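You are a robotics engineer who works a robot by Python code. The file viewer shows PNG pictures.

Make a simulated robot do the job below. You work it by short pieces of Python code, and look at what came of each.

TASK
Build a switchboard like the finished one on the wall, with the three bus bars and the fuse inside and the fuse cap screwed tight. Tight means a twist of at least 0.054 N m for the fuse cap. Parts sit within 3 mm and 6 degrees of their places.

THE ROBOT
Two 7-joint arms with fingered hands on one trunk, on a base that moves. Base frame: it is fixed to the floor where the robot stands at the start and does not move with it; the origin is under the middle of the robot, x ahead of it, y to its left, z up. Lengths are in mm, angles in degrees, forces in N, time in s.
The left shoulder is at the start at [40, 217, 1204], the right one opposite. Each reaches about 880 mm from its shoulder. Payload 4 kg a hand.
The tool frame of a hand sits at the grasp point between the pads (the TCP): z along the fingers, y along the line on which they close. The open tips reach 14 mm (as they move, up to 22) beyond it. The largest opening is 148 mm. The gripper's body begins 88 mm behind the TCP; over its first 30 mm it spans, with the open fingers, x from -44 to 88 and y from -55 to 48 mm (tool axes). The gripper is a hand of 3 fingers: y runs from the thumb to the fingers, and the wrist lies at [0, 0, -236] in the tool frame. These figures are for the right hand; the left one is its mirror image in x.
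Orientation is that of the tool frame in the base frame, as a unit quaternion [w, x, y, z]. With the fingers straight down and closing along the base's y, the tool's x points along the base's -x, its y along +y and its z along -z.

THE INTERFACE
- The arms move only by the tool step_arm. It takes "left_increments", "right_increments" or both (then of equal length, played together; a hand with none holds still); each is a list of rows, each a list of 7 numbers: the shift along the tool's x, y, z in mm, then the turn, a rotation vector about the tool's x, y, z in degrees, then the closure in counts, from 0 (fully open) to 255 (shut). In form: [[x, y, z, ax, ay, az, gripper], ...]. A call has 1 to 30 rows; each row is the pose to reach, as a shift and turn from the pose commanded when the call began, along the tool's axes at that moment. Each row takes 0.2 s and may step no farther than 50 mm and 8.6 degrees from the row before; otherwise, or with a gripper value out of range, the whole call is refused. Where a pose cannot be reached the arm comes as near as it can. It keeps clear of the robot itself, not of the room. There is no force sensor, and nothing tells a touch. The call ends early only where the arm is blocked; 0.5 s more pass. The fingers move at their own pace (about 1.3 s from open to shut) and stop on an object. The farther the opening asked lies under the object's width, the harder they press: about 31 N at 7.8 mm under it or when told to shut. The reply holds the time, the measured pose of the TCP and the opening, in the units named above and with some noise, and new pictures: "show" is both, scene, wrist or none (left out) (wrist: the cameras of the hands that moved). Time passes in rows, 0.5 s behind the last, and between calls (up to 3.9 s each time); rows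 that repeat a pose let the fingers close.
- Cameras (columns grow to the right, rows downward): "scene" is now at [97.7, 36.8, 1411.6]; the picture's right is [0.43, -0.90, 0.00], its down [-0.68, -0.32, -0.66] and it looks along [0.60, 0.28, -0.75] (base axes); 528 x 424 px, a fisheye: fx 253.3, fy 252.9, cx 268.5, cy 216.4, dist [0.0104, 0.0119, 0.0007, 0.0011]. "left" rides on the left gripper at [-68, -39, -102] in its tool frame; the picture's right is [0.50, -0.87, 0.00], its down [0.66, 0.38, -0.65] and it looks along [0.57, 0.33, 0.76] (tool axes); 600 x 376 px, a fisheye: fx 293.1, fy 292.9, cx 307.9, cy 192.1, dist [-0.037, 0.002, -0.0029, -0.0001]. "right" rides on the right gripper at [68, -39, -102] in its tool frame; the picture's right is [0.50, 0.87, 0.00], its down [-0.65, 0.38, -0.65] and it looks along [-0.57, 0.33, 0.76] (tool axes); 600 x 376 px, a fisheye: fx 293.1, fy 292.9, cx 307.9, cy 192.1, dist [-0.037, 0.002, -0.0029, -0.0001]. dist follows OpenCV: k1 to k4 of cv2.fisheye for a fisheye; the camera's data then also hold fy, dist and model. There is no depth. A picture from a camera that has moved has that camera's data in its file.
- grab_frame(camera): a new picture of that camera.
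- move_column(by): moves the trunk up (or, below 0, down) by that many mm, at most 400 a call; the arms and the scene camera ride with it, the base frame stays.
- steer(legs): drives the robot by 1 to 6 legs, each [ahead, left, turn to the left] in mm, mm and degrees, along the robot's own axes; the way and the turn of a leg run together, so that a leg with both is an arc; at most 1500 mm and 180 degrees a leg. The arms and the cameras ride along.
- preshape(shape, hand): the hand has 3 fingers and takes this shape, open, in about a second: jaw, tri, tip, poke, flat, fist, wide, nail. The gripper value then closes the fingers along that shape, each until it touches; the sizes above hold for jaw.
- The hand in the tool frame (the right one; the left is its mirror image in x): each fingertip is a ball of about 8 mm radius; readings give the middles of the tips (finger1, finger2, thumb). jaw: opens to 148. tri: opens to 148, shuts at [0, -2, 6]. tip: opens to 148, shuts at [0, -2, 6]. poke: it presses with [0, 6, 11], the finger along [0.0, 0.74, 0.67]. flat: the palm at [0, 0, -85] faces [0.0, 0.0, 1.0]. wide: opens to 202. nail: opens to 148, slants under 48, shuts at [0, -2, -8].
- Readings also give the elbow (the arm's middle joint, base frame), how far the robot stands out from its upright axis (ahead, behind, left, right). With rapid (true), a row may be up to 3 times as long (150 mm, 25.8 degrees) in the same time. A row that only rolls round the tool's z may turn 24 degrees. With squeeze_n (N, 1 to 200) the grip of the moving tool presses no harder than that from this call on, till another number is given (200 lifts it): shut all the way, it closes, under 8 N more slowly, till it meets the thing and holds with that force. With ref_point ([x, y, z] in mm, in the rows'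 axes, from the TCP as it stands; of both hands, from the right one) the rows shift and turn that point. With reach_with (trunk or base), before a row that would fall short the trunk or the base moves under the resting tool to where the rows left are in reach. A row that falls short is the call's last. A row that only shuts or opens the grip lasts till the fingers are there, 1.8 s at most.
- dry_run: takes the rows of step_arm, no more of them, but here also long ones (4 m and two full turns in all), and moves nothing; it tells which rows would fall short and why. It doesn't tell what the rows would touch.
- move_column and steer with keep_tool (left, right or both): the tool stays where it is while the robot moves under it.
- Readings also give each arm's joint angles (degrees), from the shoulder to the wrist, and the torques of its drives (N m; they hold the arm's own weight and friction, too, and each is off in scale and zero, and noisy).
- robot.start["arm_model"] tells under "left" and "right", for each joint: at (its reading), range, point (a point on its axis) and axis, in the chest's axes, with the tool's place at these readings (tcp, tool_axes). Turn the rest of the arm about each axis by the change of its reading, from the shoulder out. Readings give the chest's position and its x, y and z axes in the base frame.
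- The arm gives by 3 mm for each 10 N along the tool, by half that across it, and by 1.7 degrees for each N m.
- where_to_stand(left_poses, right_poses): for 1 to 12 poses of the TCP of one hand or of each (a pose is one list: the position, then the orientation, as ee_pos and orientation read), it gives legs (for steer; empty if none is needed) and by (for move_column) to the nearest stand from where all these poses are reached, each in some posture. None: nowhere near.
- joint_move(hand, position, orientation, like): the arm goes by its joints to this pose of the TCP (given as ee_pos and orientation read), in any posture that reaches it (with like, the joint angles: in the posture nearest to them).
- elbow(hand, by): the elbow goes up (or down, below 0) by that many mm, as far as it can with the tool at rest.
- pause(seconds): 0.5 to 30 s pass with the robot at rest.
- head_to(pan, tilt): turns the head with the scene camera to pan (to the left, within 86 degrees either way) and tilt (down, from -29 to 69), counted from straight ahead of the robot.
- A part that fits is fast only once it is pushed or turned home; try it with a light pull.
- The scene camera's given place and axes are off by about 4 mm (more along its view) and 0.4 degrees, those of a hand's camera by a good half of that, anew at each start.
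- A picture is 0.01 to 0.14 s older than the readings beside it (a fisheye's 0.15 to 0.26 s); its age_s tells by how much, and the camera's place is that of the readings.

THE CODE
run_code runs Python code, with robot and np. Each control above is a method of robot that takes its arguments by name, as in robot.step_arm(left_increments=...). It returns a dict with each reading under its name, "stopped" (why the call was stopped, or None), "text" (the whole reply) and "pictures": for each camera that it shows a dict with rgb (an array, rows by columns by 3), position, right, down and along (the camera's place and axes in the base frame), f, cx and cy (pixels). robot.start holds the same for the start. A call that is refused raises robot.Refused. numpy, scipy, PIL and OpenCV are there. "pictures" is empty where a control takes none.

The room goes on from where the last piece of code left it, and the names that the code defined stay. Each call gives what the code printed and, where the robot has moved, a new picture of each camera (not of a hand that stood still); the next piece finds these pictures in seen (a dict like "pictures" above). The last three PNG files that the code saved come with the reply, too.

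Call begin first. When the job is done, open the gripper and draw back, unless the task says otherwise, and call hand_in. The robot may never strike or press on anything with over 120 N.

Request:
begin()

```text
The code runs in /workdir/runs/start0.
time: 0.0
left_ee_pos: [164.9, 587.9, 1071.8]
left_orientation: [-0.001, 0.0, 1.0, -0.001]
left_grip_width: 147.6
left_shape: jaw
left_fingertips: [[-71.1, 40.9, 5.8], [71.1, 41.0, 5.6], [-0.4, -81.6, 6.6]]
left_joint angles: [102.1, 23.4, 74.6, 115.2, 36.8, 116.2, 90.5]
left_joint torques: [10.28, -1.92, -6.19, -1.58, -0.09, 0.2, 0.1]
left_elbow: [355.6, 386.2, 1281.4]
right_ee_pos: [375.9, 76.1, 1063.2]
right_orientation: [-0.001, 0.0, 1.0, 0.0]
right_grip_width: 147.9
right_shape: jaw
right_fingertips: [[71.1, 41.5, 5.8], [-71.5, 40.9, 6.1], [-0.7, -82.0, 6.2]]
right_joint angles: [94.5, 1.5, -76.8, 103.5, -127.9, 127.4, 148.0]
right_joint torques: [18.35, -0.62, 5.46, 0.15, 0.19, -0.08, -0.11]
right_elbow: [402.2, -197.0, 1241.6]
trunk travel left (down, up): [-375.0, 131.0]
robot x, y, heading: [-0.5, -0.1, 0.0]
stands out: [476.0, 276.0, 644.0, 276.0]
chest position: [4.2, 2.0, 1203.0]
chest axes: [[1.0, 0.0, -0.0041], [0.0, 1.0, -0.0021], [0.0041, 0.0021, 1.0]]
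head pan, tilt: [25.2, 48.1]
at 0 s; pictures: scene, right, left
```

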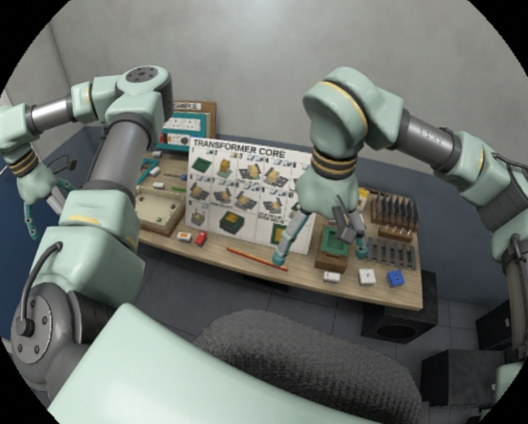

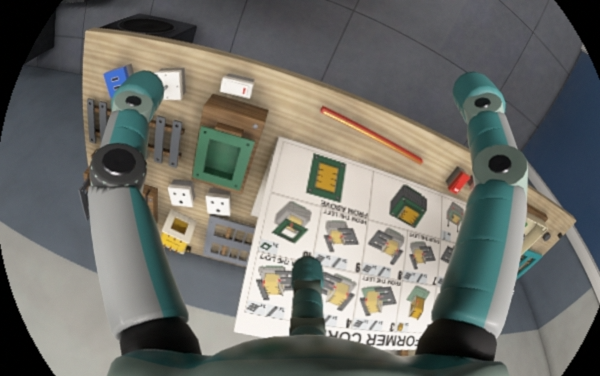

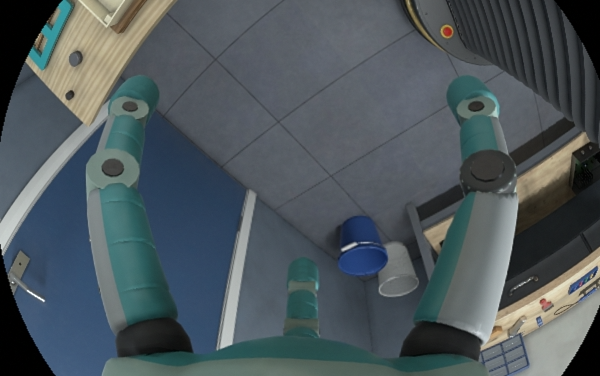

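```python
import numpy as np, cv2, json
from PIL import Image
print(robot.start.keys())
for k,v in robot.start.items():
    if k not in('pictures','text'): print(k, v)
p=robot.start['pictures']
for c in p:
    print(c,{k:v for k,v in p[c].items() if k!='rgb'})
im=Image.fromarray(p['scene']['rgb']); im.crop((100,70,300,270)).resize((1200,1200),Image.LANCZOS).save('a.png')
```

```text
dict_keys(['stopped', 'text', 'time', 'left_ee_pos', 'left_orientation', 'left_grip_width', 'left_shape', 'left_fingertips', 'left_joint angles', 'left_joint torques', 'left_elbow', 'right_ee_pos', 'right_orientation', 'right_grip_width', 'right_shape', 'right_fingertips', 'right_joint angles', 'right_joint torques', 'right_elbow', 'trunk travel left (down, up)', 'robot x, y, heading', 'stands out', 'chest position', 'chest axes', 'head pan, tilt', 'pictures', 'arm_model'])
stopped None
time 0.0
left_ee_pos [164.9, 587.9, 1071.8]
left_orientation [-0.001, 0.0, 1.0, -0.001]
left_grip_width 147.6
left_shape jaw
left_fingertips [[-71.1, 40.9, 5.8], [71.1, 41.0, 5.6], [-0.4, -81.6, 6.6]]
left_joint angles [102.1, 23.4, 74.6, 115.2, 36.8, 116.2, 90.5]
left_joint torques [10.28, -1.92, -6.19, -1.58, -0.09, 0.2, 0.1]
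left_elbow [355.6, 386.2, 1281.4]
right_ee_pos [375.9, 76.1, 1063.2]
right_orientation [-0.001, 0.0, 1.0, 0.0]
right_grip_width 147.9
right_shape jaw
right_fingertips [[71.1, 41.5, 5.8], [-71.5, 40.9, 6.1], [-0.7, -82.0, 6.2]]
right_joint angles [94.5, 1.5, -76.8, 103.5, -127.9, 127.4, 148.0]
right_joint torques [18.35, -0.62, 5.46, 0.15, 0.19, -0.08, -0.11]
right_elbow [402.2, -197.0, 1241.6]
trunk travel left (down, up) [-375.0, 131.0]
robot x, y, heading [-0.5, -0.1, 0.0]
stands out [476.0, 276.0, 644.0, 276.0]
chest position [4.2, 2.0, 1203.0]
chest axes [[1.0, 0.0, -0.0041], [0.0, 1.0, -0.0021], [0.0041, 0.0021, 1.0]]
head pan, tilt [25.2, 48.1]
arm_model {'left': {'at': [102.15, 23.42, 74.64, 115.2, 36.82, 116.2, 90.53], 'range': [[-66.0, 170.0], [-23.0, 147.0], [-147.0, 147.0], [2.0, 144.0], [-164.0, 164.0], [-164.0, 164.0], [-172.0, 172.0]], 'point': [[35.1, 143.9, 1.3], [35.1, 214.1, 1.4], [133.3, 257.6, 23.1], [349.5, 385.7, 78.9], [299.7, 463.9, 93.5], [153.9, 583.1, 108.1], [154.3, 583.3, 53.1]], 'axis': [[0.0, -1.0, -0.0021], [-0.2144, -0.002, 0.9767], [-0.8962, -0.3971, -0.1975], [-0.1039, -0.2451, 0.9639], [0.7718, -0.6312, -0.0773], [-0.0115, -0.8675, 0.4974], [-0.0072, -0.0031, 1.0]], 'slides': [False, False, False, False, False, False, False], 'tcp': [155.6, 583.9, -127.6], 'tool_axes': [[-1.0, -0.0001, -0.0072], [-0.0001, 1.0, 0.0031], [0.0072, 0.0031, -1.0]]}, 'right': {'at': [94.52, 1.48, -76.77, 103.5, -127.85, 127.36, 148.01], 'range': [[-66.0, 170.0], [-23.0, 147.0], [-147.0, 147.0], [2.0, 144.0], [-164.0, 164.0], [-164.0, 164.0], [-172.0, 172.0]], 'point': [[35.1, -148.9, 0.7], [35.1, -219.1, 0.5], [144.2, -221.9, 9.6], [399.1, -199.3, 37.8], [408.1, -108.6, 60.2], [365.3, 71.1, 99.2], [365.7, 71.3, 44.2]], 'axis': [[0.0, -1.0, -0.0021], [0.0829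, 0.0021, -0.9966], [0.9962, -0.026, 0.0828], [-0.0866, -0.2309, 0.9691], [-0.2267, 0.9518, 0.2065], [-0.7307, 0.4607, -0.5038], [0.0071, 0.0034, -1.0]], 'slides': [False, False, False, False, False, False, False], 'tcp': [367.0, 71.9, -136.5], 'tool_axes': [[-1.0, 0.0005, -0.0071], [0.0005, 1.0, 0.0034], [0.0071, 0.0034, -1.0]]}}
scene {'position': array([  97.7,   36.8, 1411.6]), 'right': array([ 4.263e-01, -9.046e-01,  1.000e-04]), 'down': array([-0.6763, -0.3188, -0.6641]), 'along': array([ 0.6008,  0.283 , -0.7476]), 'f': 253.3, 'cx': 268.5, 'cy': 216.4, 'fy': 252.9, 'dist': array([0.0104, 0.0119, 0.0007, 0.0011]), 'model': 'fisheye', 'age_s': 0.164}
right {'position': array([ 307.7,   38.3, 1165.3]), 'right': array([-4.992e-01,  8.666e-01, -7.000e-04]), 'down': array([0.6556, 0.3783, 0.6535]), 'along': array([ 0.5666,  0.3257, -0.757 ]), 'f': 293.1, 'cx': 307.9, 'cy': 192.1, 'fy': 292.9, 'dist': array([-0.037 ,  0.002 , -0.0029, -0.0001]), 'model': 'fisheye', 'age_s': 0.191}
left {'position': array([ 232.4,  549.2, 1171.9]), 'right': array([-0.4994, -0.8664,  0.0018]), 'down': array([-0.6543,  0.3786,  0.6546]), 'along': array([-0.5679,  0.3257, -0.7559]), 'f': 293.1, 'cx': 307.9, 'cy': 192.1, 'fy': 292.9, 'dist': array([-0.037 ,  0.002 , -0.0029, -0.0001]), 'model': 'fisheye', 'age_s': 0.238}
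at 0 s; pictures: a.png
```

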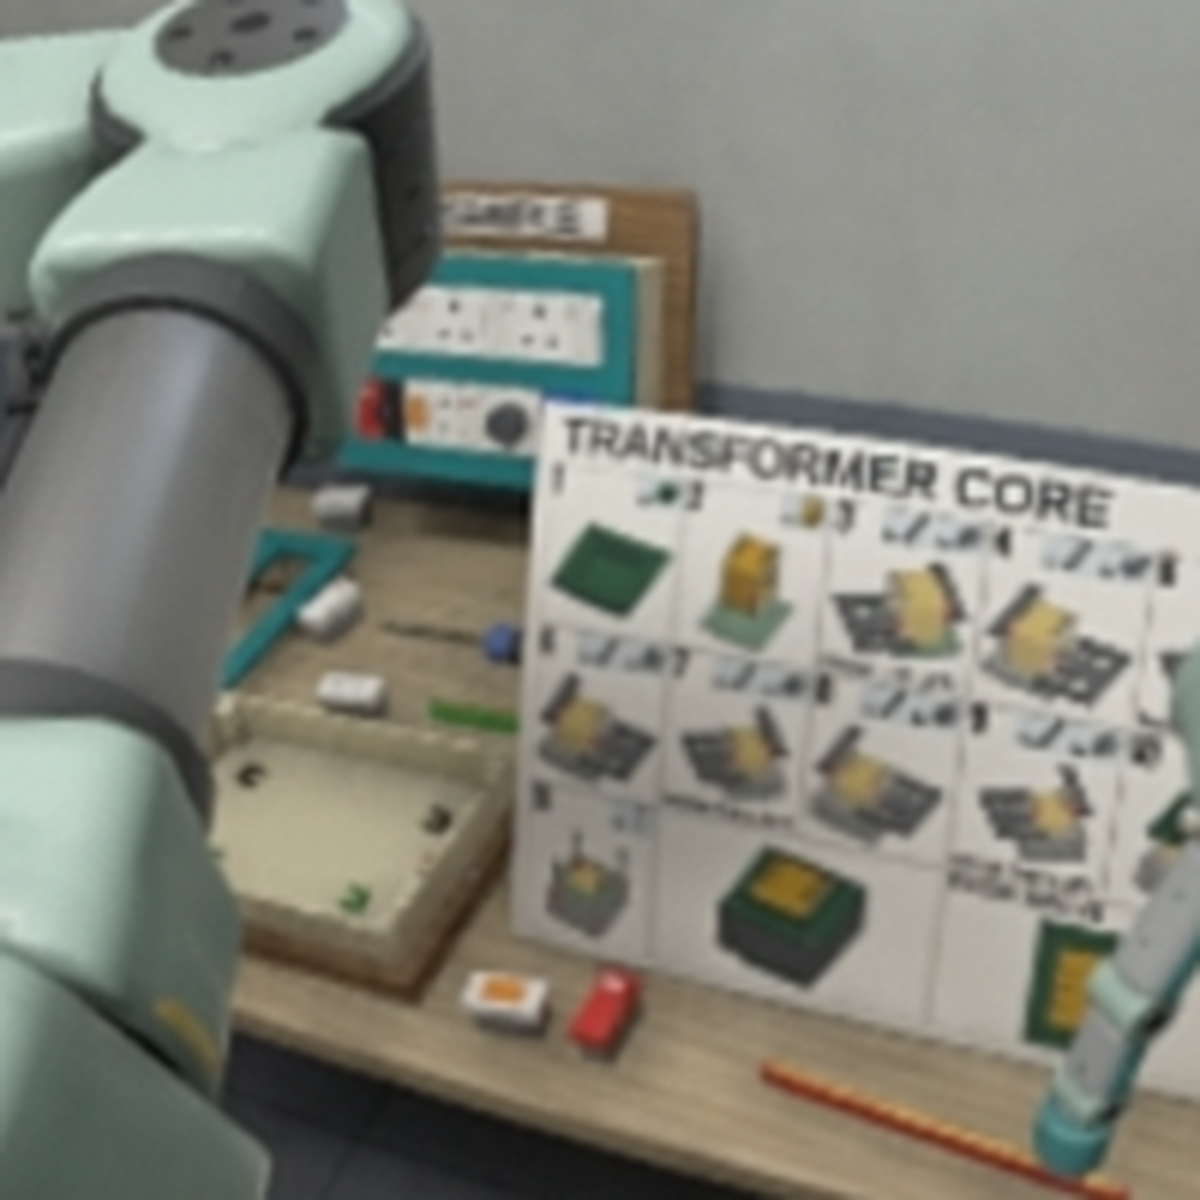

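```python
from scipy.spatial.transform import Rotation as Rot
import time
np.set_printoptions(precision=1,suppress=True,linewidth=160)
def ray(P,u,v):
    x=(u-P['cx'])/P['f']; y=(v-P['cy'])/P['fy']
    td=np.hypot(x,y); k=P['dist']; t=td
    for _ in range(20):
        f=t*(1+k[0]*t**2+k[1]*t**4+k[2]*t**6+k[3]*t**8)-td
        df=1+3*k[0]*t**2+5*k[1]*t**4+7*k[2]*t**6+9*k[3]*t**8
        t-=f/df
    s=np.sin(t)/td if td>1e-9 else 1
    d=x*s*np.array(P['right'])+y*s*np.array(P['down'])+np.cos(t)*np.array(P['along'])
    return d/np.linalg.norm(d)
def proj(P,X):
    X=np.asarray(X,float); d=X-np.array(P['position'])
    x=d@np.array(P['right']);y=d@np.array(P['down']);z=d@np.array(P['along'])
    r=np.hypot(x,y); t=np.arctan2(r,z);k=P['dist']
    td=t*(1+k[0]*t**2+k[1]*t**4+k[2]*t**6+k[3]*t**8)
    s=td/np.maximum(r,1e-9)
    return np.stack([P['cx']+P['f']*x*s,P['cy']+P['fy']*y*s],-1)
def onz(P,u,v,z):
    d=ray(P,u,v);o=np.array(P['position']);return o+d*(z-o[2])/d[2]
def tri(obs):
    A=np.zeros((3,3));b=np.zeros(3)
    for P,u,v in obs:
        d=ray(P,u,v);M=np.eye(3)-np.outer(d,d);A+=M;b+=M@np.array(P['position'])
    X=np.linalg.solve(A,b)
    return X,[np.round(proj(P,X)-[u,v],1).tolist() for P,u,v in obs]
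S0=robot.start['pictures']
for n,a,b in [('FR corner',(421,309),(85,30)),('bar R',(288,269),(322,109)),('bar L',(227,248),(422,162)),('blue',(395,279),(118,79)),('red',(201,238),(459,180)),('sw',(331,276),(237,86))]:
    print(n,tri([(S0['scene'],*a),(S0['right'],*b)]))
```

```text
FR corner (array([ 494.4, -290.7,  743. ]), [[0.5, -0.6], [1.0, -1.0]])
bar R (array([449.1, 141.7, 778.7]), [[-0.3, -0.6], [-0.6, -1.2]])
bar L (array([441.3, 340.1, 773.5]), [[-0.1, -0.9], [-0.0, -1.6]])
blue (array([ 546.7, -175. ,  771.1]), [[0.1, -0.1], [0.2, -0.2]])
red (array([428.5, 427.8, 784.5]), [[0.0, -0.0], [-0.0, -0.0]])
sw (array([476.8,  19. , 777.6]), [[-0.3, -0.1], [-0.7, -0.2]])
at 0 s; pictures: none, as the robot has not moved
```

```python
def sv(P,name,box=None,scale=2):
    im=Image.fromarray(P['rgb'])
    if box: im=im.crop(box)
    im=im.resize((int(im.width*scale),int(im.height*scale)),Image.BICUBIC); im.save(name)
for u,v in [(140,243),(200,260),(300,286),(421,309),(415,197)]:
    print(onz(S0['scene'],u,v,765))
r=robot.head_to(pan=60,tilt=40); sv(r['pictures']['scene'],'a.png')
r=robot.head_to(pan=-45,tilt=45); sv(r['pictures']['scene'],'b.png')
r=robot.head_to(pan=0,tilt=48); sv(r['pictures']['scene'],'c.png')
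print(r['text'])
```

```text
[322.1 624.4 765. ]
[367.2 394.6 765. ]
[418.   89.8 765. ]
[ 478.8 -278.5  765. ]
[ 974.8 -223.4  765. ]
time: 5.1
left_ee_pos: [165.0, 587.9, 1071.6]
left_orientation: [-0.001, 0.0, 1.0, -0.001]
left_grip_width: 147.6
left_shape: jaw
left_fingertips: [[-71.1, 40.9, 5.8], [71.1, 41.0, 5.6], [-0.4, -81.6, 6.6]]
left_joint angles: [102.1, 23.4, 74.7, 115.1, 36.8, 116.2, 90.6]
left_joint torques: [10.23, -2.23, -6.6, -1.44, -0.07, 0.15, 0.07]
left_elbow: [354.5, 391.4, 1281.8]
right_ee_pos: [375.5, 76.0, 1062.0]
right_orientation: [-0.001, 0.0, 1.0, -0.001]
right_grip_width: 147.9
right_shape: jaw
right_fingertips: [[71.1, 41.5, 5.8], [-71.5, 40.9, 6.1], [-0.7, -82.0, 6.2]]
right_joint angles: [94.5, 1.5, -76.8, 103.6, -127.8, 127.4, 148.0]
right_joint torques: [18.06, -0.2, 5.25, -0.29, 0.18, -0.12, -0.13]
right_elbow: [402.2, -197.0, 1241.6]
trunk travel left (down, up): [-375.0, 131.0]
robot x, y, heading: [-0.5, -0.1, 0.0]
stands out: [476.0, 276.0, 644.0, 276.0]
chest position: [4.2, 1.9, 1203.0]
chest axes: [[1.0, 0.0, -0.0041], [0.0, 1.0, -0.002], [0.0041, 0.002, 1.0]]
head pan, tilt: [-0.1, 47.9]
at 5 s; pictures: scene, a.png, b.png, c.png
```

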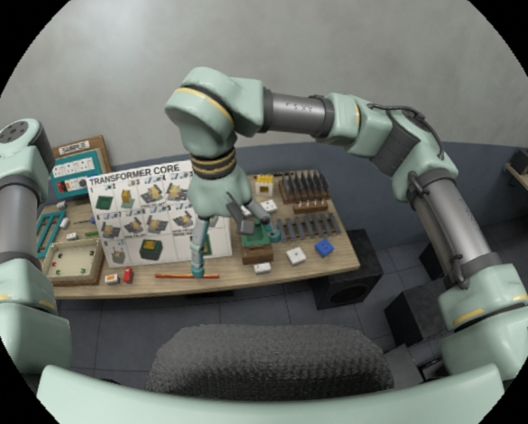

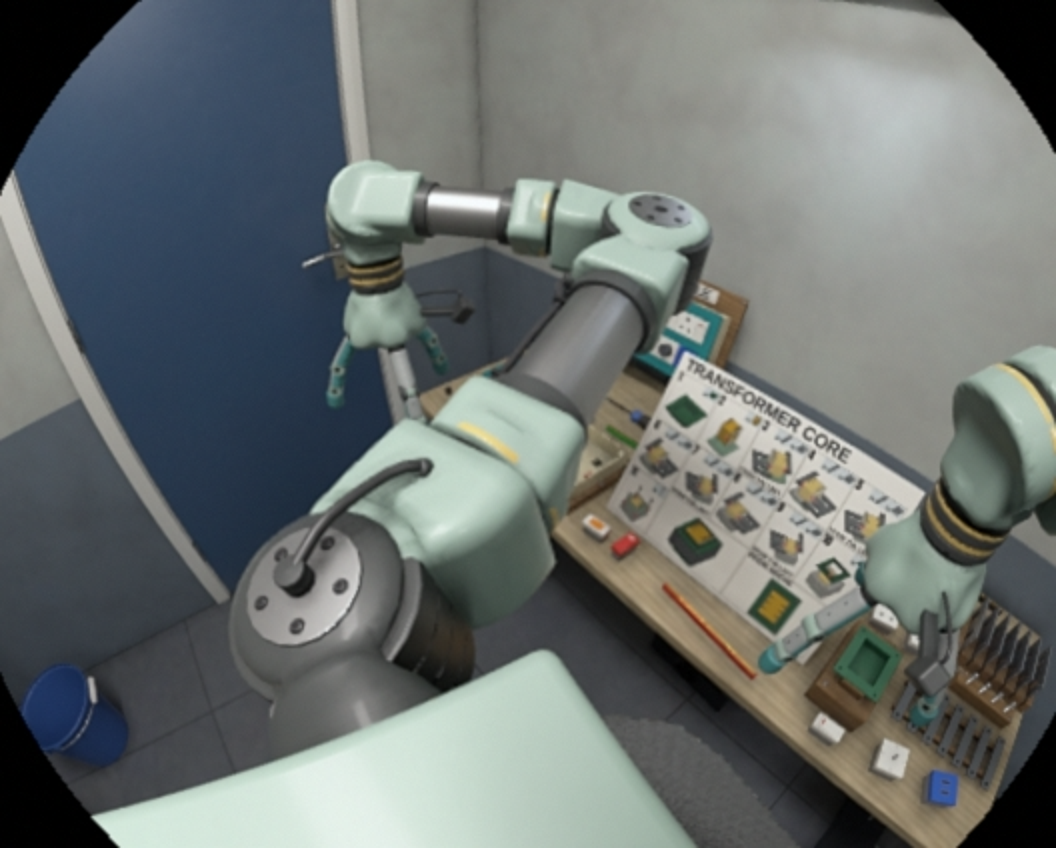

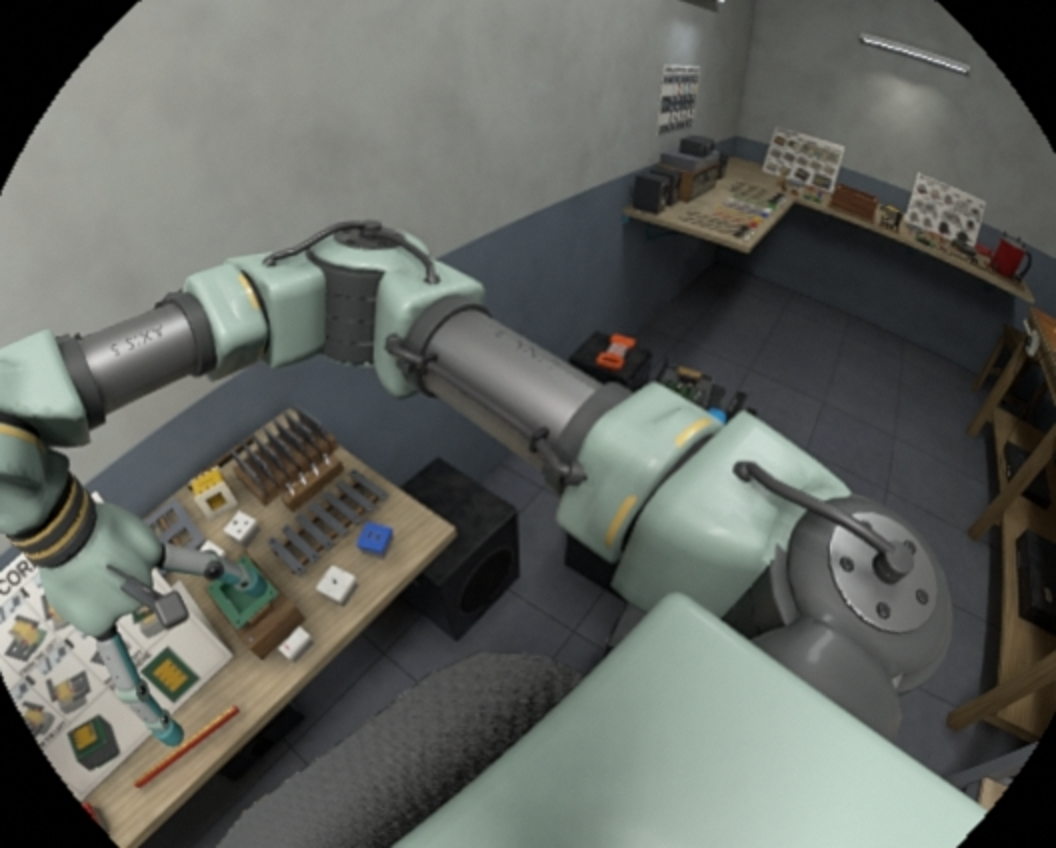

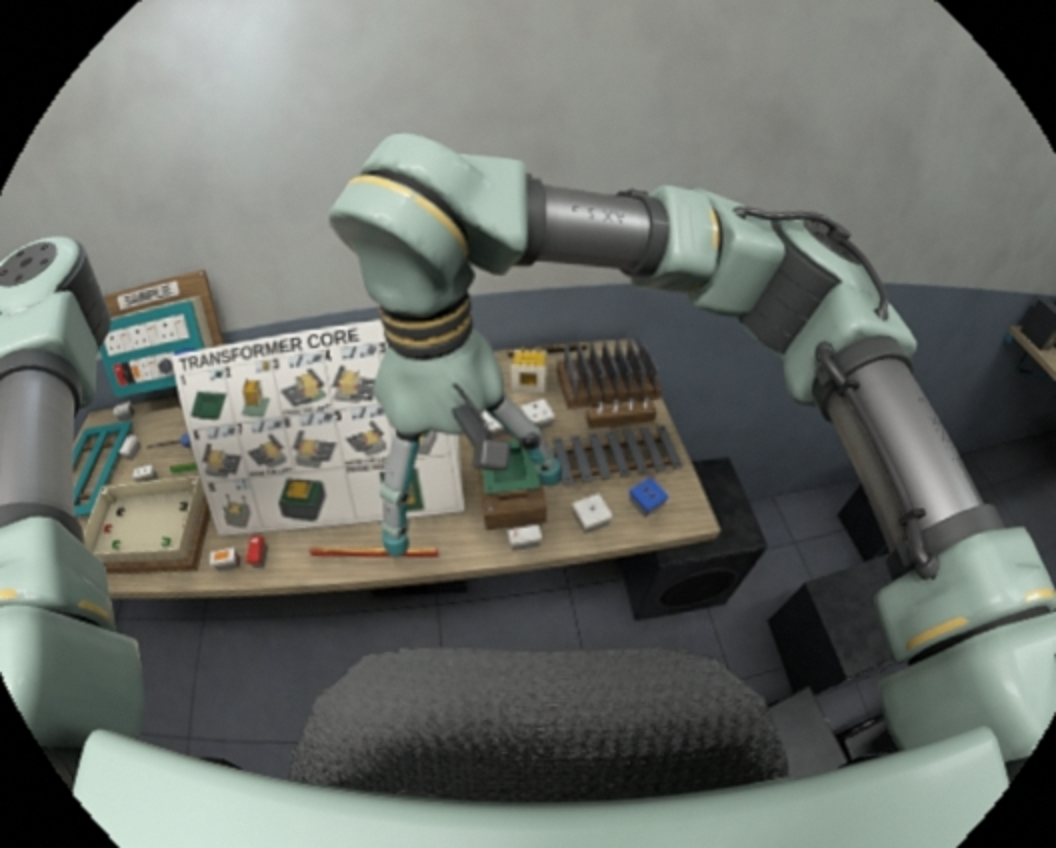

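```python
ST={}
def upd(r):
    for k,v in r.items():
        if k not in('pictures',): ST[k]=v
    return r
upd(r)
def q2R(q): return Rot.from_quat([q[1],q[2],q[3],q[0]]).as_matrix()
def R2q(R):
    q=Rot.from_matrix(R).as_quat(); return [float(q[3]),float(q[0]),float(q[1]),float(q[2])]
def Rz(a): return Rot.from_euler('z',a,degrees=True).as_matrix()
def Rx(a): return Rot.from_euler('x',a,degrees=True).as_matrix()
def Ry(a): return Rot.from_euler('y',a,degrees=True).as_matrix()
R0=np.diag([-1.,1,-1])
def down(yaw): return Rz(yaw)@R0
CMD={h:(np.array(robot.start[h+'_ee_pos']),R0.copy()) for h in('left','right')}
GR={'left':0,'right':0}
def meas(h): return np.array(ST[h+'_ee_pos']),q2R(ST[h+'_orientation'])
def sync(h): CMD[h]=meas(h)
def rel(h,p,R,g):
    p0,Rc=CMD[h]
    return [*map(float,Rc.T@(np.array(p)-p0)),*map(float,np.degrees(Rot.from_matrix(Rc.T@R).as_rotvec())),float(g)]
def interp(pa,Ra,pb,Rb,step,astep):
    rv=Rot.from_matrix(Ra.T@Rb).as_rotvec()
    n=max(1,int(np.ceil(max(np.linalg.norm(pb-pa)/step,np.degrees(np.linalg.norm(rv))/astep)-1e-6)))
    return [(pa+(pb-pa)*i/n,Ra@Rot.from_rotvec(rv*i/n).as_matrix()) for i in range(1,n+1)]
def play(h,poses,show=None,**kw):
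    # poses: list of (p,R,g)
    r=None
    for i in range(0,len(poses),30):
        ch=poses[i:i+30]
        rows=[rel(h,p,R,g) for p,R,g in ch]
        a=dict(kw); a[h+'_increments']=rows
        if show and i+30>=len(poses): a['show']=show
        r=upd(robot.step_arm(**a))
        CMD[h]=(np.array(ch[-1][0],float),ch[-1][1]); GR[h]=ch[-1][2]
        if r['stopped']:
            print('STOPPED',r['stopped']); sync(h); break
    return r
def err(h):
    p,R=meas(h); pc,Rc=CMD[h]
    return p-pc,np.degrees(Rot.from_matrix(R@Rc.T).as_rotvec())
def go(h,p=None,R=None,g=None,step=40,astep=8,show=None,hold=0,q=False,**kw):
    pa,Ra=CMD[h]
    p=pa if p is None else np.array(p,float); R=Ra if R is None else R; g=GR[h] if g is None else g
    ps=[(a,b,g) for a,b in interp(pa,Ra,p,R,step,astep)]
    ps+= [ps[-1]]*hold
    r=play(h,ps,show,**kw)
    if not q:
        e=err(h); print(h,'at',meas(h)[0],'err',e[0],e[1],'w',ST[h+'_grip_width'],'j',ST[h+'_joint angles'],'t',ST['time'])
    return r
def dry(h,p,R):
    pa,Ra=CMD[h]
    ps=interp(pa,Ra,np.array(p,float),R,200,30)
    r=robot.dry_run(**{h+'_increments':[rel(h,a,b,GR[h]) for a,b in ps]}); return r['text']
PIC={}
def grab(c,name=None):
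    r=robot.grab_frame(camera=c); upd(r); P=r['pictures'][c]
    if name: PIC[name]=P
    return P
print(dry('left',[380,600,1100],down(-110)))
```

```text
every row is in reach
left fingertips at the last pose, as now bent (base frame): [[393.0, 519.0, 1095.0], [441.0, 652.0, 1095.0], [301.0, 627.0, 1095.0]]
at 5 s; pictures: scene
```

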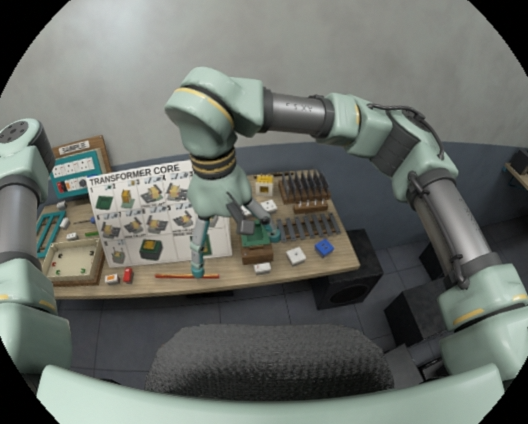

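```python
go('left',[380,620,1090],down(-110))
robot.head_to(pan=40,tilt=45)
P=grab('left','L1'); sv(P,'a.png',scale=2.5)
```

```text
left at [ 379.1  620.  1090.1] err [-0.9  0.   0.1] [-0.  -0.2  0. ] w 147.6 j [114.9, 14.8, 95.4, 79.7, 33.6, 100.1, 37.2] t 8.6
at 10 s; pictures: scene, left, a.png
```

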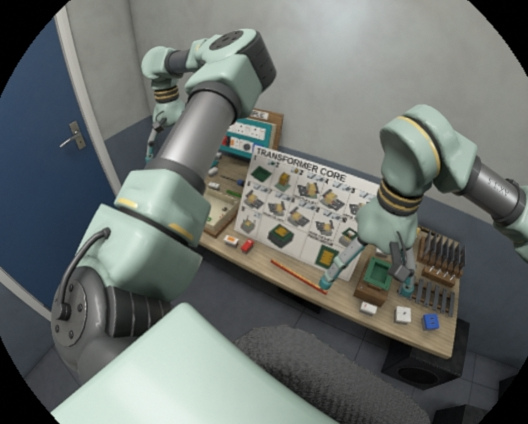

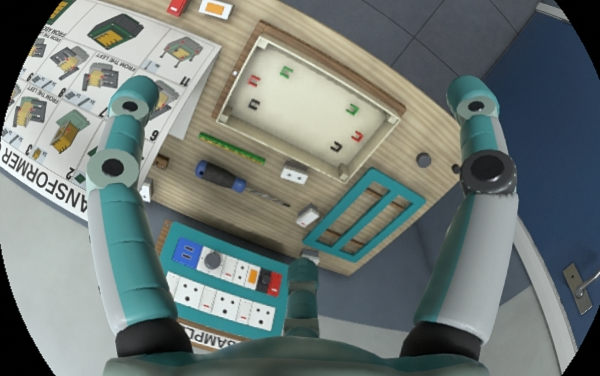

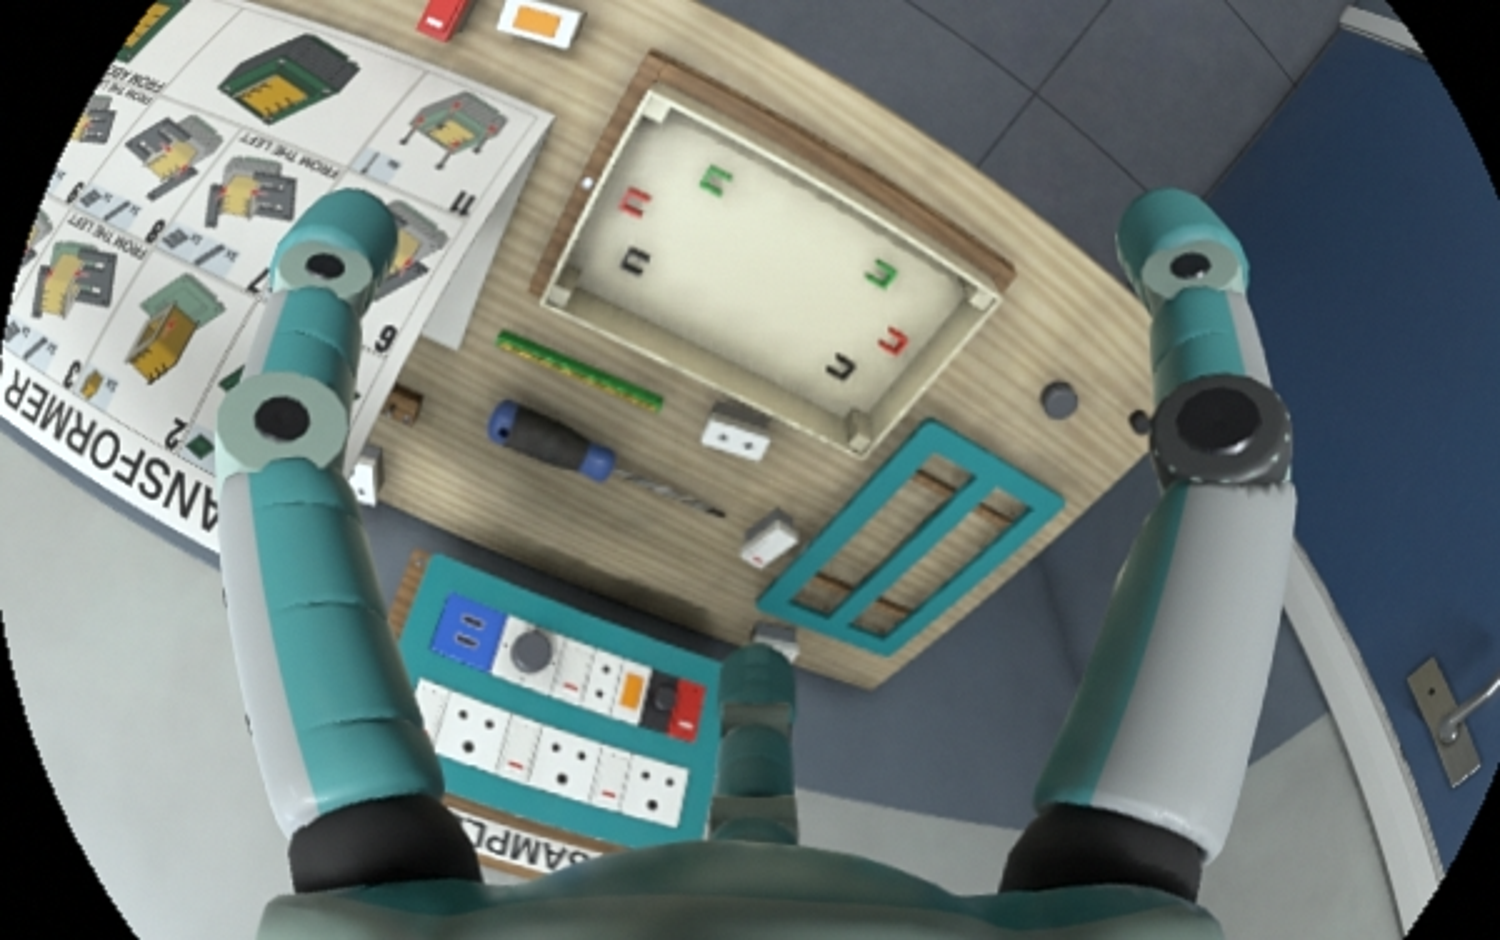

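```python
def ortho(P,c,z,size=(400,300),s=3,yaw=10,name=None,grid=20,interp_=cv2.INTER_CUBIC):
    # top view: up = table ahead, right = table right
    W,H=int(size[0]*s),int(size[1]*s)
    ex=Rz(yaw)@np.array([1,0,0.]);ey=Rz(yaw)@np.array([0,1,0.])
    uu,vv=np.meshgrid(np.arange(W),np.arange(H))
    X=np.array([c[0],c[1],z])+(-(vv-H/2)/s)[...,None]*ex+(-(uu-W/2)/s)[...,None]*ey
    m=proj(P,X).astype(np.float32)
    im=cv2.remap(P['rgb'],m[...,0],m[...,1],interp_)
    if name: Image.fromarray(im).save(name)
    return im
def persp(P,target,fov=40,W=1000,H=800,up=(0,0,1),name=None):
    o=np.array(P['position']);a=np.array(target,float)-o;a/=np.linalg.norm(a)
    r=np.cross(a,up);r/=np.linalg.norm(r);d=np.cross(a,r)
    f=W/2/np.tan(np.radians(fov/2))
    uu,vv=np.meshgrid(np.arange(W),np.arange(H))
    X=o+a+((uu-W/2)/f)[...,None]*r+((vv-H/2)/f)[...,None]*d
    m=proj(P,X).astype(np.float32)
    im=cv2.remap(P['rgb'],m[...,0],m[...,1],cv2.INTER_CUBIC)
    if name: Image.fromarray(im).save(name)
    return im
ortho(PIC['L1'],(580,650),768,size=(700,600),s=1.8,name='a.png')
for n,u,v in [('BL corner',350,275),('box1',652/2.5,90/2.5),('knob',423,160),('cap',456,168),('fuse?',162,161),('mod',146,190)]:
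    print(n,onz(PIC['L1'],u,v,768))
```

```text
BL corner [ 747.5 1074.7  768. ]
box1 [416.  564.1 768. ]
knob [401.  915.1 768. ]
cap [363.1 984.9 768. ]
fuse? [716.  538.6 768. ]
mod [814.5 534.3 768. ]
at 10 s; pictures: a.png
```

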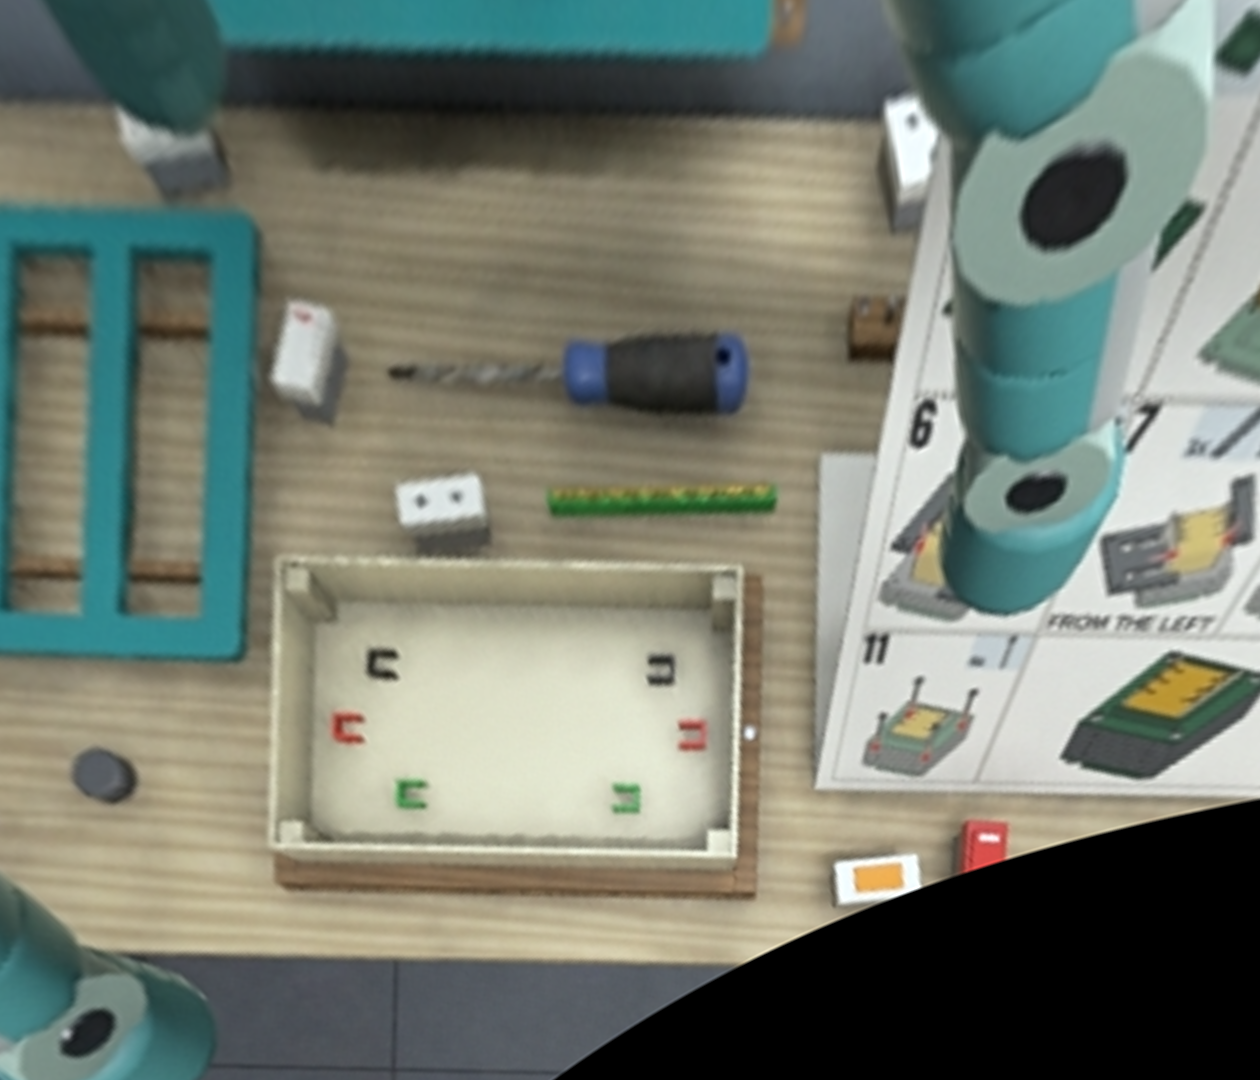

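```python
YAW=9.5
RT=Rz(YAW)
def T(p): return RT.T@np.array(p,float)
def B(t): return RT@np.array(t,float)
Ps=S0['scene']
bl=onz(Ps,185.3,226,765); print(bl,T(bl))
def onplane(P,u,v,p0,n):
    d=ray(P,u,v);o=np.array(P['position']);return o+d*((np.array(p0)-o)@n)/(d@n)
tl=onplane(Ps,190,137,bl,RT[:,1]); print(tl,T(tl))
print(tri([(Ps,185.3,226),(PIC['L1'],553/2.5,118/2.5)]))
print('indicator',tri([(Ps,184.3,235),(PIC['L1'],538/2.5,19/2.5)]))
print('knob sample',tri([(Ps,184.5,140.5),(PIC['L1'],531/2.5,650/2.5)]))
print('green clip',tri([(Ps,159,220),(PIC['L1'],716/2.5,180/2.5)]))
print('black clip',tri([(Ps,172.5,206.5),(PIC['L1'],636/2.5,262/2.5)]))
print('2pin',tri([(Ps,158.3,185),(PIC['L1'],736/2.5,438/2.5)]))
```

```text
[456.2 520.2 765. ] [535.8 437.8 765. ]
[ 603.9  544.9 1024.4] [ 685.5  437.8 1024.4]
(array([464. , 525.8, 757.7]), [[0.6, -0.8], [1.7, -1.5]])
indicator (array([413.9, 485.7, 783.9]), [[0.0, -0.1], [0.1, -0.1]])
knob sample (array([720.7, 696.5, 912.4]), [[0.0, -0.1], [0.1, -0.1]])
green clip (array([436.6, 629.2, 765. ]), [[0.4, -0.5], [1.2, -0.8]])
black clip (array([509.8, 622.6, 768.5]), [[0.3, -0.5], [1.0, -0.9]])
2pin (array([571.2, 752.4, 780.7]), [[0.3, -0.5], [0.8, -0.9]])
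at 10 s; pictures: none, as the robot has not moved
```

```python
print(dry('left',B([680,500,1130]),down(-200)))
```

```text
left hand would fall short: row 3 (row 3: the arm is stretched; short by 57.0 mm and 23.0 degrees; no clear posture reaches the last pose from here; it does with the base 71.0 mm ahead and 71.0 to the left; it does with the tool turned by [28.0, -10.0, 0.0] degrees about the base axes; with reach_with the robot looks for a place from which the rows are in reach)
left fingertips at the last pose, as now bent (base frame): [[506.0, 590.0, 1125.0], [639.0, 542.0, 1125.0], [615.0, 682.0, 1125.0]]
at 10 s; pictures: scene
```

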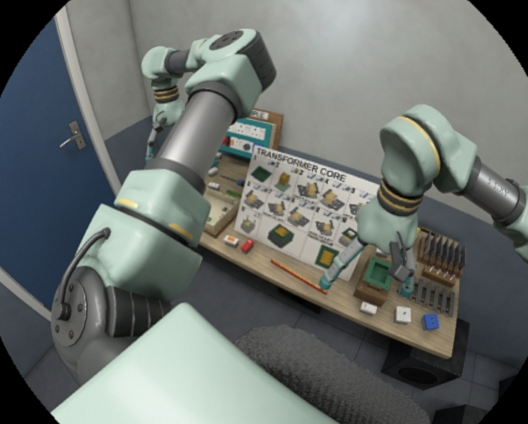

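```python
for u,v in [(1210,195),(1350,28)]: print(T(onz(PIC['L1'],u/2.5,v/2.5,0)))
for u,v in [(160,115),(245,188),(365,260),(420,225),(410,10),(450,60)]: print(T(onz(S0['left'],u,v,0)))
go('left',[380,260,1100],down(-110))
go('right',[380,-200,1100],down(0))
r=robot.head_to(pan=10,tilt=60); sv(r['pictures']['scene'],'a.png'); PIC['S1']=r['pictures']['scene']
r=robot.head_to(pan=50,tilt=50); sv(r['pictures']['scene'],'b.png'); PIC['S2']=r['pictures']['scene']
print(r['stands out'])
```

```text
[ 257.2 1385.2    0. ]
[-270.2 1409.7    0. ]
[ 362.7 1382.     0. ]
[-230.1 1386.     0. ]
[-1196.8  1237.3     0. ]
[-1124.8   777.5     0. ]
[ 13.2 230.5   0. ]
[-272.   189.3    0. ]
left at [ 376.4  293.  1098.9] err [-3.6 33.  -1.1] [-0.1  0.1  0. ] w 147.6 j [152.6, -17.1, 146.8, 123.8, 25.0, 55.5, 91.1] t 14.4
right at [ 379.8 -200.6 1097.9] err [-0.2 -0.6 -2.1] [0.  0.1 0. ] w 147.9 j [100.6, 46.3, -75.6, 124.7, -118.4, 130.4, 124.4] t 17.1
[462.0, 276.0, 357.0, 532.0]
at 20 s; pictures: scene, right, left, a.png, b.png
```

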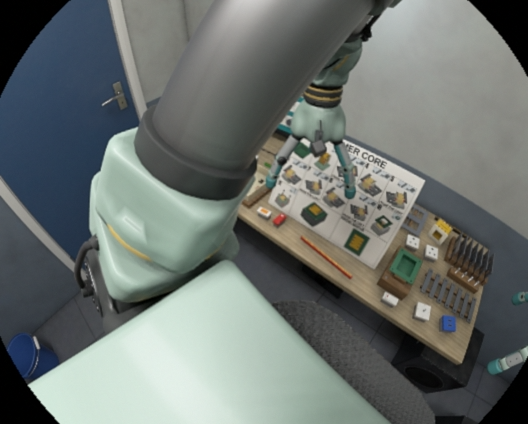

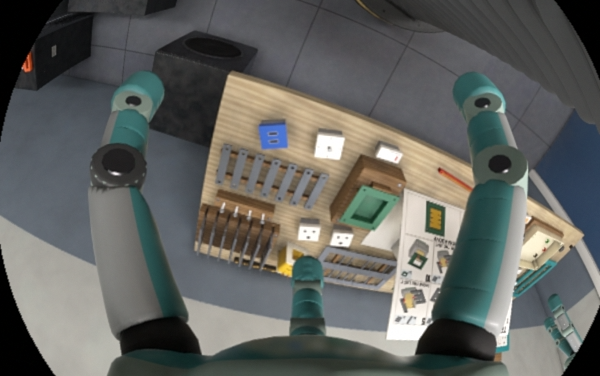

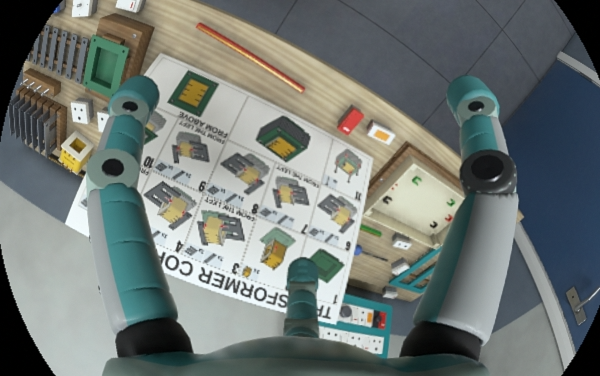

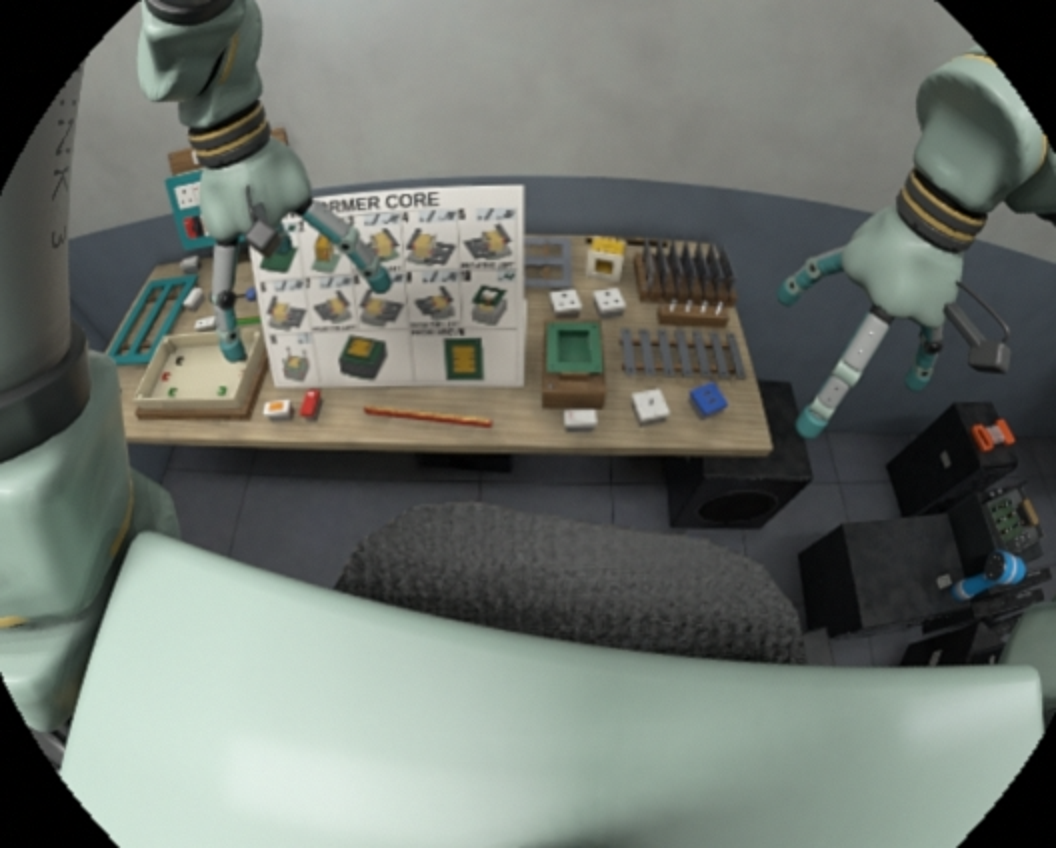

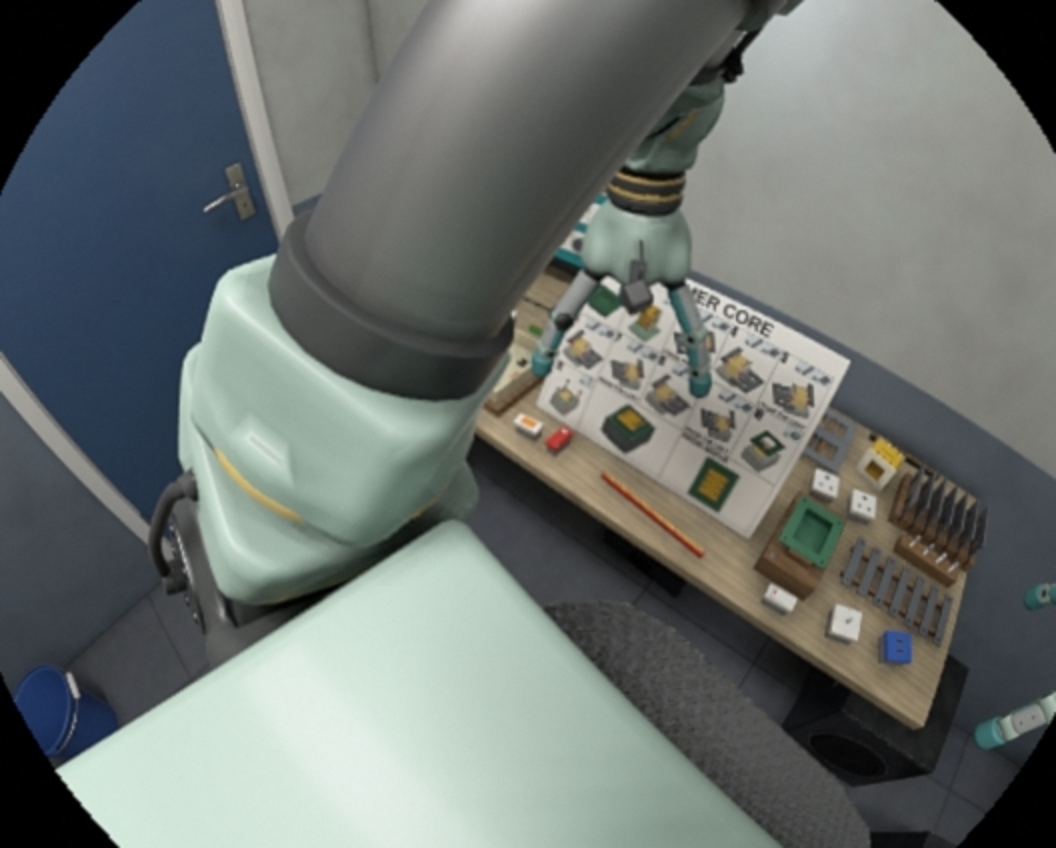

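```python
AM=robot.start['arm_model']
def fk_chest(h,q,full=False):
    m=AM[h]; R=np.eye(3); t=np.zeros(3); pts=[];axs=[]
    for i in range(7):
        a=np.array(m['axis'][i]);a=a/np.linalg.norm(a);p=np.array(m['point'][i])
        pts.append(R@p+t);axs.append(R@a)
        Ri=Rot.from_rotvec(a*np.radians(q[i]-m['at'][i])).as_matrix()
        t=t+R@(p-Ri@p); R=R@Ri
    P=R@np.array(m['tcp'])+t; Rt=R@np.array(m['tool_axes']).T
    return (P,Rt,np.array(pts),np.array(axs)) if full else (P,Rt)
def chest(): return np.array(ST['chest position']),np.array(ST['chest axes']).T
def fk(h,q):
    c,Rc=chest();P,R=fk_chest(h,q);return c+Rc@P,Rc@R
def ik(h,p,R,q0,ch=None,iters=80,pref=None):
    c,Rc=chest() if ch is None else ch
    pt=Rc.T@(np.array(p)-c);Rt=Rc.T@R;q=np.array(q0,float);rg=np.array(AM[h]['range'])
    for it in range(iters):
        P,Rr,pts,axs=fk_chest(h,q,True)
        e=np.r_[pt-P,200*Rot.from_matrix(Rt@Rr.T).as_rotvec()]
        if np.linalg.norm(e)<0.3: break
        J=np.vstack([np.cross(axs,P-pts).T,200*axs.T])
        dq=np.degrees(J.T@np.linalg.solve(J@J.T+100*np.eye(6),e))
        dq*=min(1,15/np.abs(dq).max())
        q=np.clip(q+dq,rg[:,0]+2,rg[:,1]-2)
    return q,np.linalg.norm(e),c+Rc@pts[3]
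for h in('left','right'):
    print(fk(h,ST[h+'_joint angles'])[0],meas(h)[0])
for yaw in(-180,-135,-90,-45,0):
    print(yaw,ik('left',[380,260,1100],down(yaw),[100,46,75,124,118,130,-124+(yaw+180)]))
print(ST['right_elbow'],ST['left_elbow'])
```

```text
[ 371.   289.4 1103.5] [ 376.8  292.2 1100.7]
[ 374.3 -203.9 1101.4] [ 379.8 -200.6 1097.9]
-180 (array([ 85.7, -21. ,  55.5, 125.5,  -1.3, 162. , -76. ]), np.float64(108.70859916544038), array([ 389.4,  104.8, 1196.3]))
-135 (array([ 85.7, -21. ,  55.5, 125.5,  -1.3, 162. , -31. ]), np.float64(108.72479368826453), array([ 389.4,  104.8, 1196.3]))
-90 (array([ 85.7, -21. ,  55.5, 125.5,  -1.3, 162. ,  14. ]), np.float64(108.76148118065007), array([ 389.4,  104.8, 1196.3]))
-45 (array([ 85.7, -21. ,  55.5, 125.5,  -1.3, 162. ,  59. ]), np.float64(108.79717309014372), array([ 389.4,  104.8, 1196.3]))
0 (array([ 85.7, -21. ,  55.5, 125.5,  -1.3, 162. , 104. ]), np.float64(108.81095505012341), array([ 389.4,  104.8, 1196.3]))
[304.4, -462.4, 1262.3] [227.6, 126.1, 1504.5]
at 20 s; pictures: none, as the robot has not moved
```

```python
rng=np.random.default_rng(0)
def sols(h,p,R,n=40,ch=None):
    rg=np.array(AM[h]['range']);out=[]
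    for i in range(n):
        q0=rg[:,0]+(rg[:,1]-rg[:,0])*rng.random(7)
        q,e,el=ik(h,p,R,q0,ch)
        if e<1: out.append((np.min(np.minimum(q-rg[:,0],rg[:,1]-q)),q,el))
    out.sort(key=lambda a:-a[0]); return out
for s in sols('left',[380,260,1050],down(-135),60): print(round(s[0]),s[1],s[2])
print()
for s in sols('right',[380,-260,1050],down(0),40): print(round(s[0]),s[1],s[2])
```

```text
18 [ 128.4   53.8 -123.2  126.2  134.6  -91.7   46.2] [ 234.3  492.2 1340.2]
18 [  80.    54.6  -59.6  126.2 -138.6  144.5  149.4] [ 271.1  495.3 1181.4]
18 [ 105.9   58.1  -93.6  126.2  140.2 -113.6   60.6] [ 249.9  506.5 1265.1]
18 [ 111.9   57.7 -101.3  126.2  138.3 -108.    56.9] [ 245.7  505.2 1283.6]
14 [ 134.8   50.7 -132.5  126.2  133.8  -84.    41.1] [ 229.5  480.9 1367.4]
8 [ 139.3   47.7 -139.4  126.2  133.6  -77.8   36.8] [ 226.1  469.1 1389.2]
5 [  77.9   53.8  -56.7  126.2  159.1 -148.6   87.7] [ 273.3  492.7 1173.5]
4 [  77.3   53.6  -55.9  126.2  160.  -149.8   88.8] [ 274.   491.9 1171.2]
3 [  76.8   53.4  -55.2  126.2  160.8 -150.8   89.8] [ 274.4  491.3 1169.4]
2 [ -64.   122.9   73.4  126.2 -108.2  104.2  168.9] [ 243.   503.4 1296.7]
2 [-30.5 145.   21.4 126.2 137.1 -57.3  20.1] [ 218.3  412.3 1455.6]
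2 [-30.5 145.   21.4 126.2 -73.5  57.3 169.6] [ 218.3  412.3 1455.6]
2 [  76.1   53.1  -54.2  126.2  162.  -152.5   91.2] [ 275.3  490.1 1166.6]
2 [  76.1   53.1  -54.2  126.2  162.  -152.5   91.2] [ 275.3  490.1 1166.6]
2 [ -64.   122.9   73.4  126.2  137.2 -104.2   54.3] [ 243.   503.4 1296.7]
2 [ -64.   122.9   73.4  126.2 -108.2  104.2  168.9] [ 243.   503.4 1296.7]
2 [  73.    51.6  -49.7  126.2 -154.9  162.   135.3] [ 279.1  484.7 1153.6]
2 [  73.    51.6  -49.7  126.2 -154.9  162.   135.3] [ 279.1  484.7 1153.6]
2 [-30.5 145.   21.4 126.2 -73.5  57.3 169.6] [ 218.3  412.3 1455.6]
2 [-30.5 145.   21.4 126.2 137.1 -57.3  20.2] [ 218.3  412.3 1455.6]
2 [-30.5 145.   21.4 126.2 -73.5  57.3 169.6] [ 218.4  412.3 1455.6]
2 [-30.5 145.   21.4 126.2 137.1 -57.3  20.2] [ 218.3  412.3 1455.6]
2 [  76.1   53.1  -54.2  126.2  162.  -152.5   91.2] [ 275.3  490.1 1166.6]
2 [  73.    51.6  -49.7  126.2 -154.9  162.   135.3] [ 279.1  484.7 1153.6]

18 [ 115.5   55.8 -105.7  126.4  137.5 -104.6   11. ] [ 249.4 -506.7 1295.2]
18 [  99.9   56.7  -85.6  126.4 -118.9  119.9  119.7] [ 261.  -509.4 1245.1]
18 [ 105.    56.7  -92.1  126.4 -115.2  114.8  121.8] [ 257.2 -509.7 1261.2]
18 [ 104.1   56.8  -90.9  126.4 -115.9  115.7  121.5] [ 257.8 -509.7 1258.3]
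17 [-46.2 130.2  49.2 126.4 -95.   84.7 128.9] [ 235.1 -485.5 1364.9]
15 [-51.3 127.8  56.5 126.4 134.7 -90.8   2. ] [ 239.4 -494.4 1343.2]
13 [-40.  134.4  39.7 126.4 133.8 -75.9  -8.2] [ 229.8 -468.6 1395.5]
12 [-39.5 134.9  38.9 126.3 133.9 -75.1  -8.8] [ 229.5 -466.7 1398.2]
11 [ -55.1  126.4   61.7  126.3 -101.9   95.   127.4] [ 242.3 -499.3 1328.5]
9 [  82.7   53.9  -62.9  126.4  154.5 -141.6   38.2] [ 275.9 -499.8 1187.3]
9 [-36.7 137.6  34.  126.3 -84.5  70.2 128.8] [ 227.  -454.9 1414.7]
7 [  75.5   51.1  -52.8  126.4 -150.   157.3   96. ] [ 283.7 -489.7 1159.2]
5 [-33.3 141.9  27.8 126.3 135.4 -63.4 -18. ] [ 223.9 -435.6 1436.8]
2 [-31.6 144.8  24.1 126.4 -75.1  59.2 126.5] [ 222.4 -422.1 1449.8]
2 [ 142.8   42.9 -145.   126.4  -85.3   71.2  128.9] [ 227.4 -457.3 1411.5]
2 [ 142.8   42.9 -145.   126.4  134.1  -71.2  -11.7] [ 227.5 -457.3 1411.5]
2 [  74.1   50.4  -50.8  126.4 -154.6  162.    91.9] [ 285.4 -487.1 1153.4]
2 [-31.4 145.   23.7 126.3 -74.7  58.8 126.3] [ 222.1 -420.9 1451. ]
2 [-31.4 145.   23.7 126.3 -74.7  58.8 126.3] [ 222.1 -420.9 1451. ]
2 [  74.1   50.4  -50.8  126.4 -154.6  162.    91.9] [ 285.4 -487.1 1153.4]
at 20 s; pictures: none, as the robot has not moved
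```

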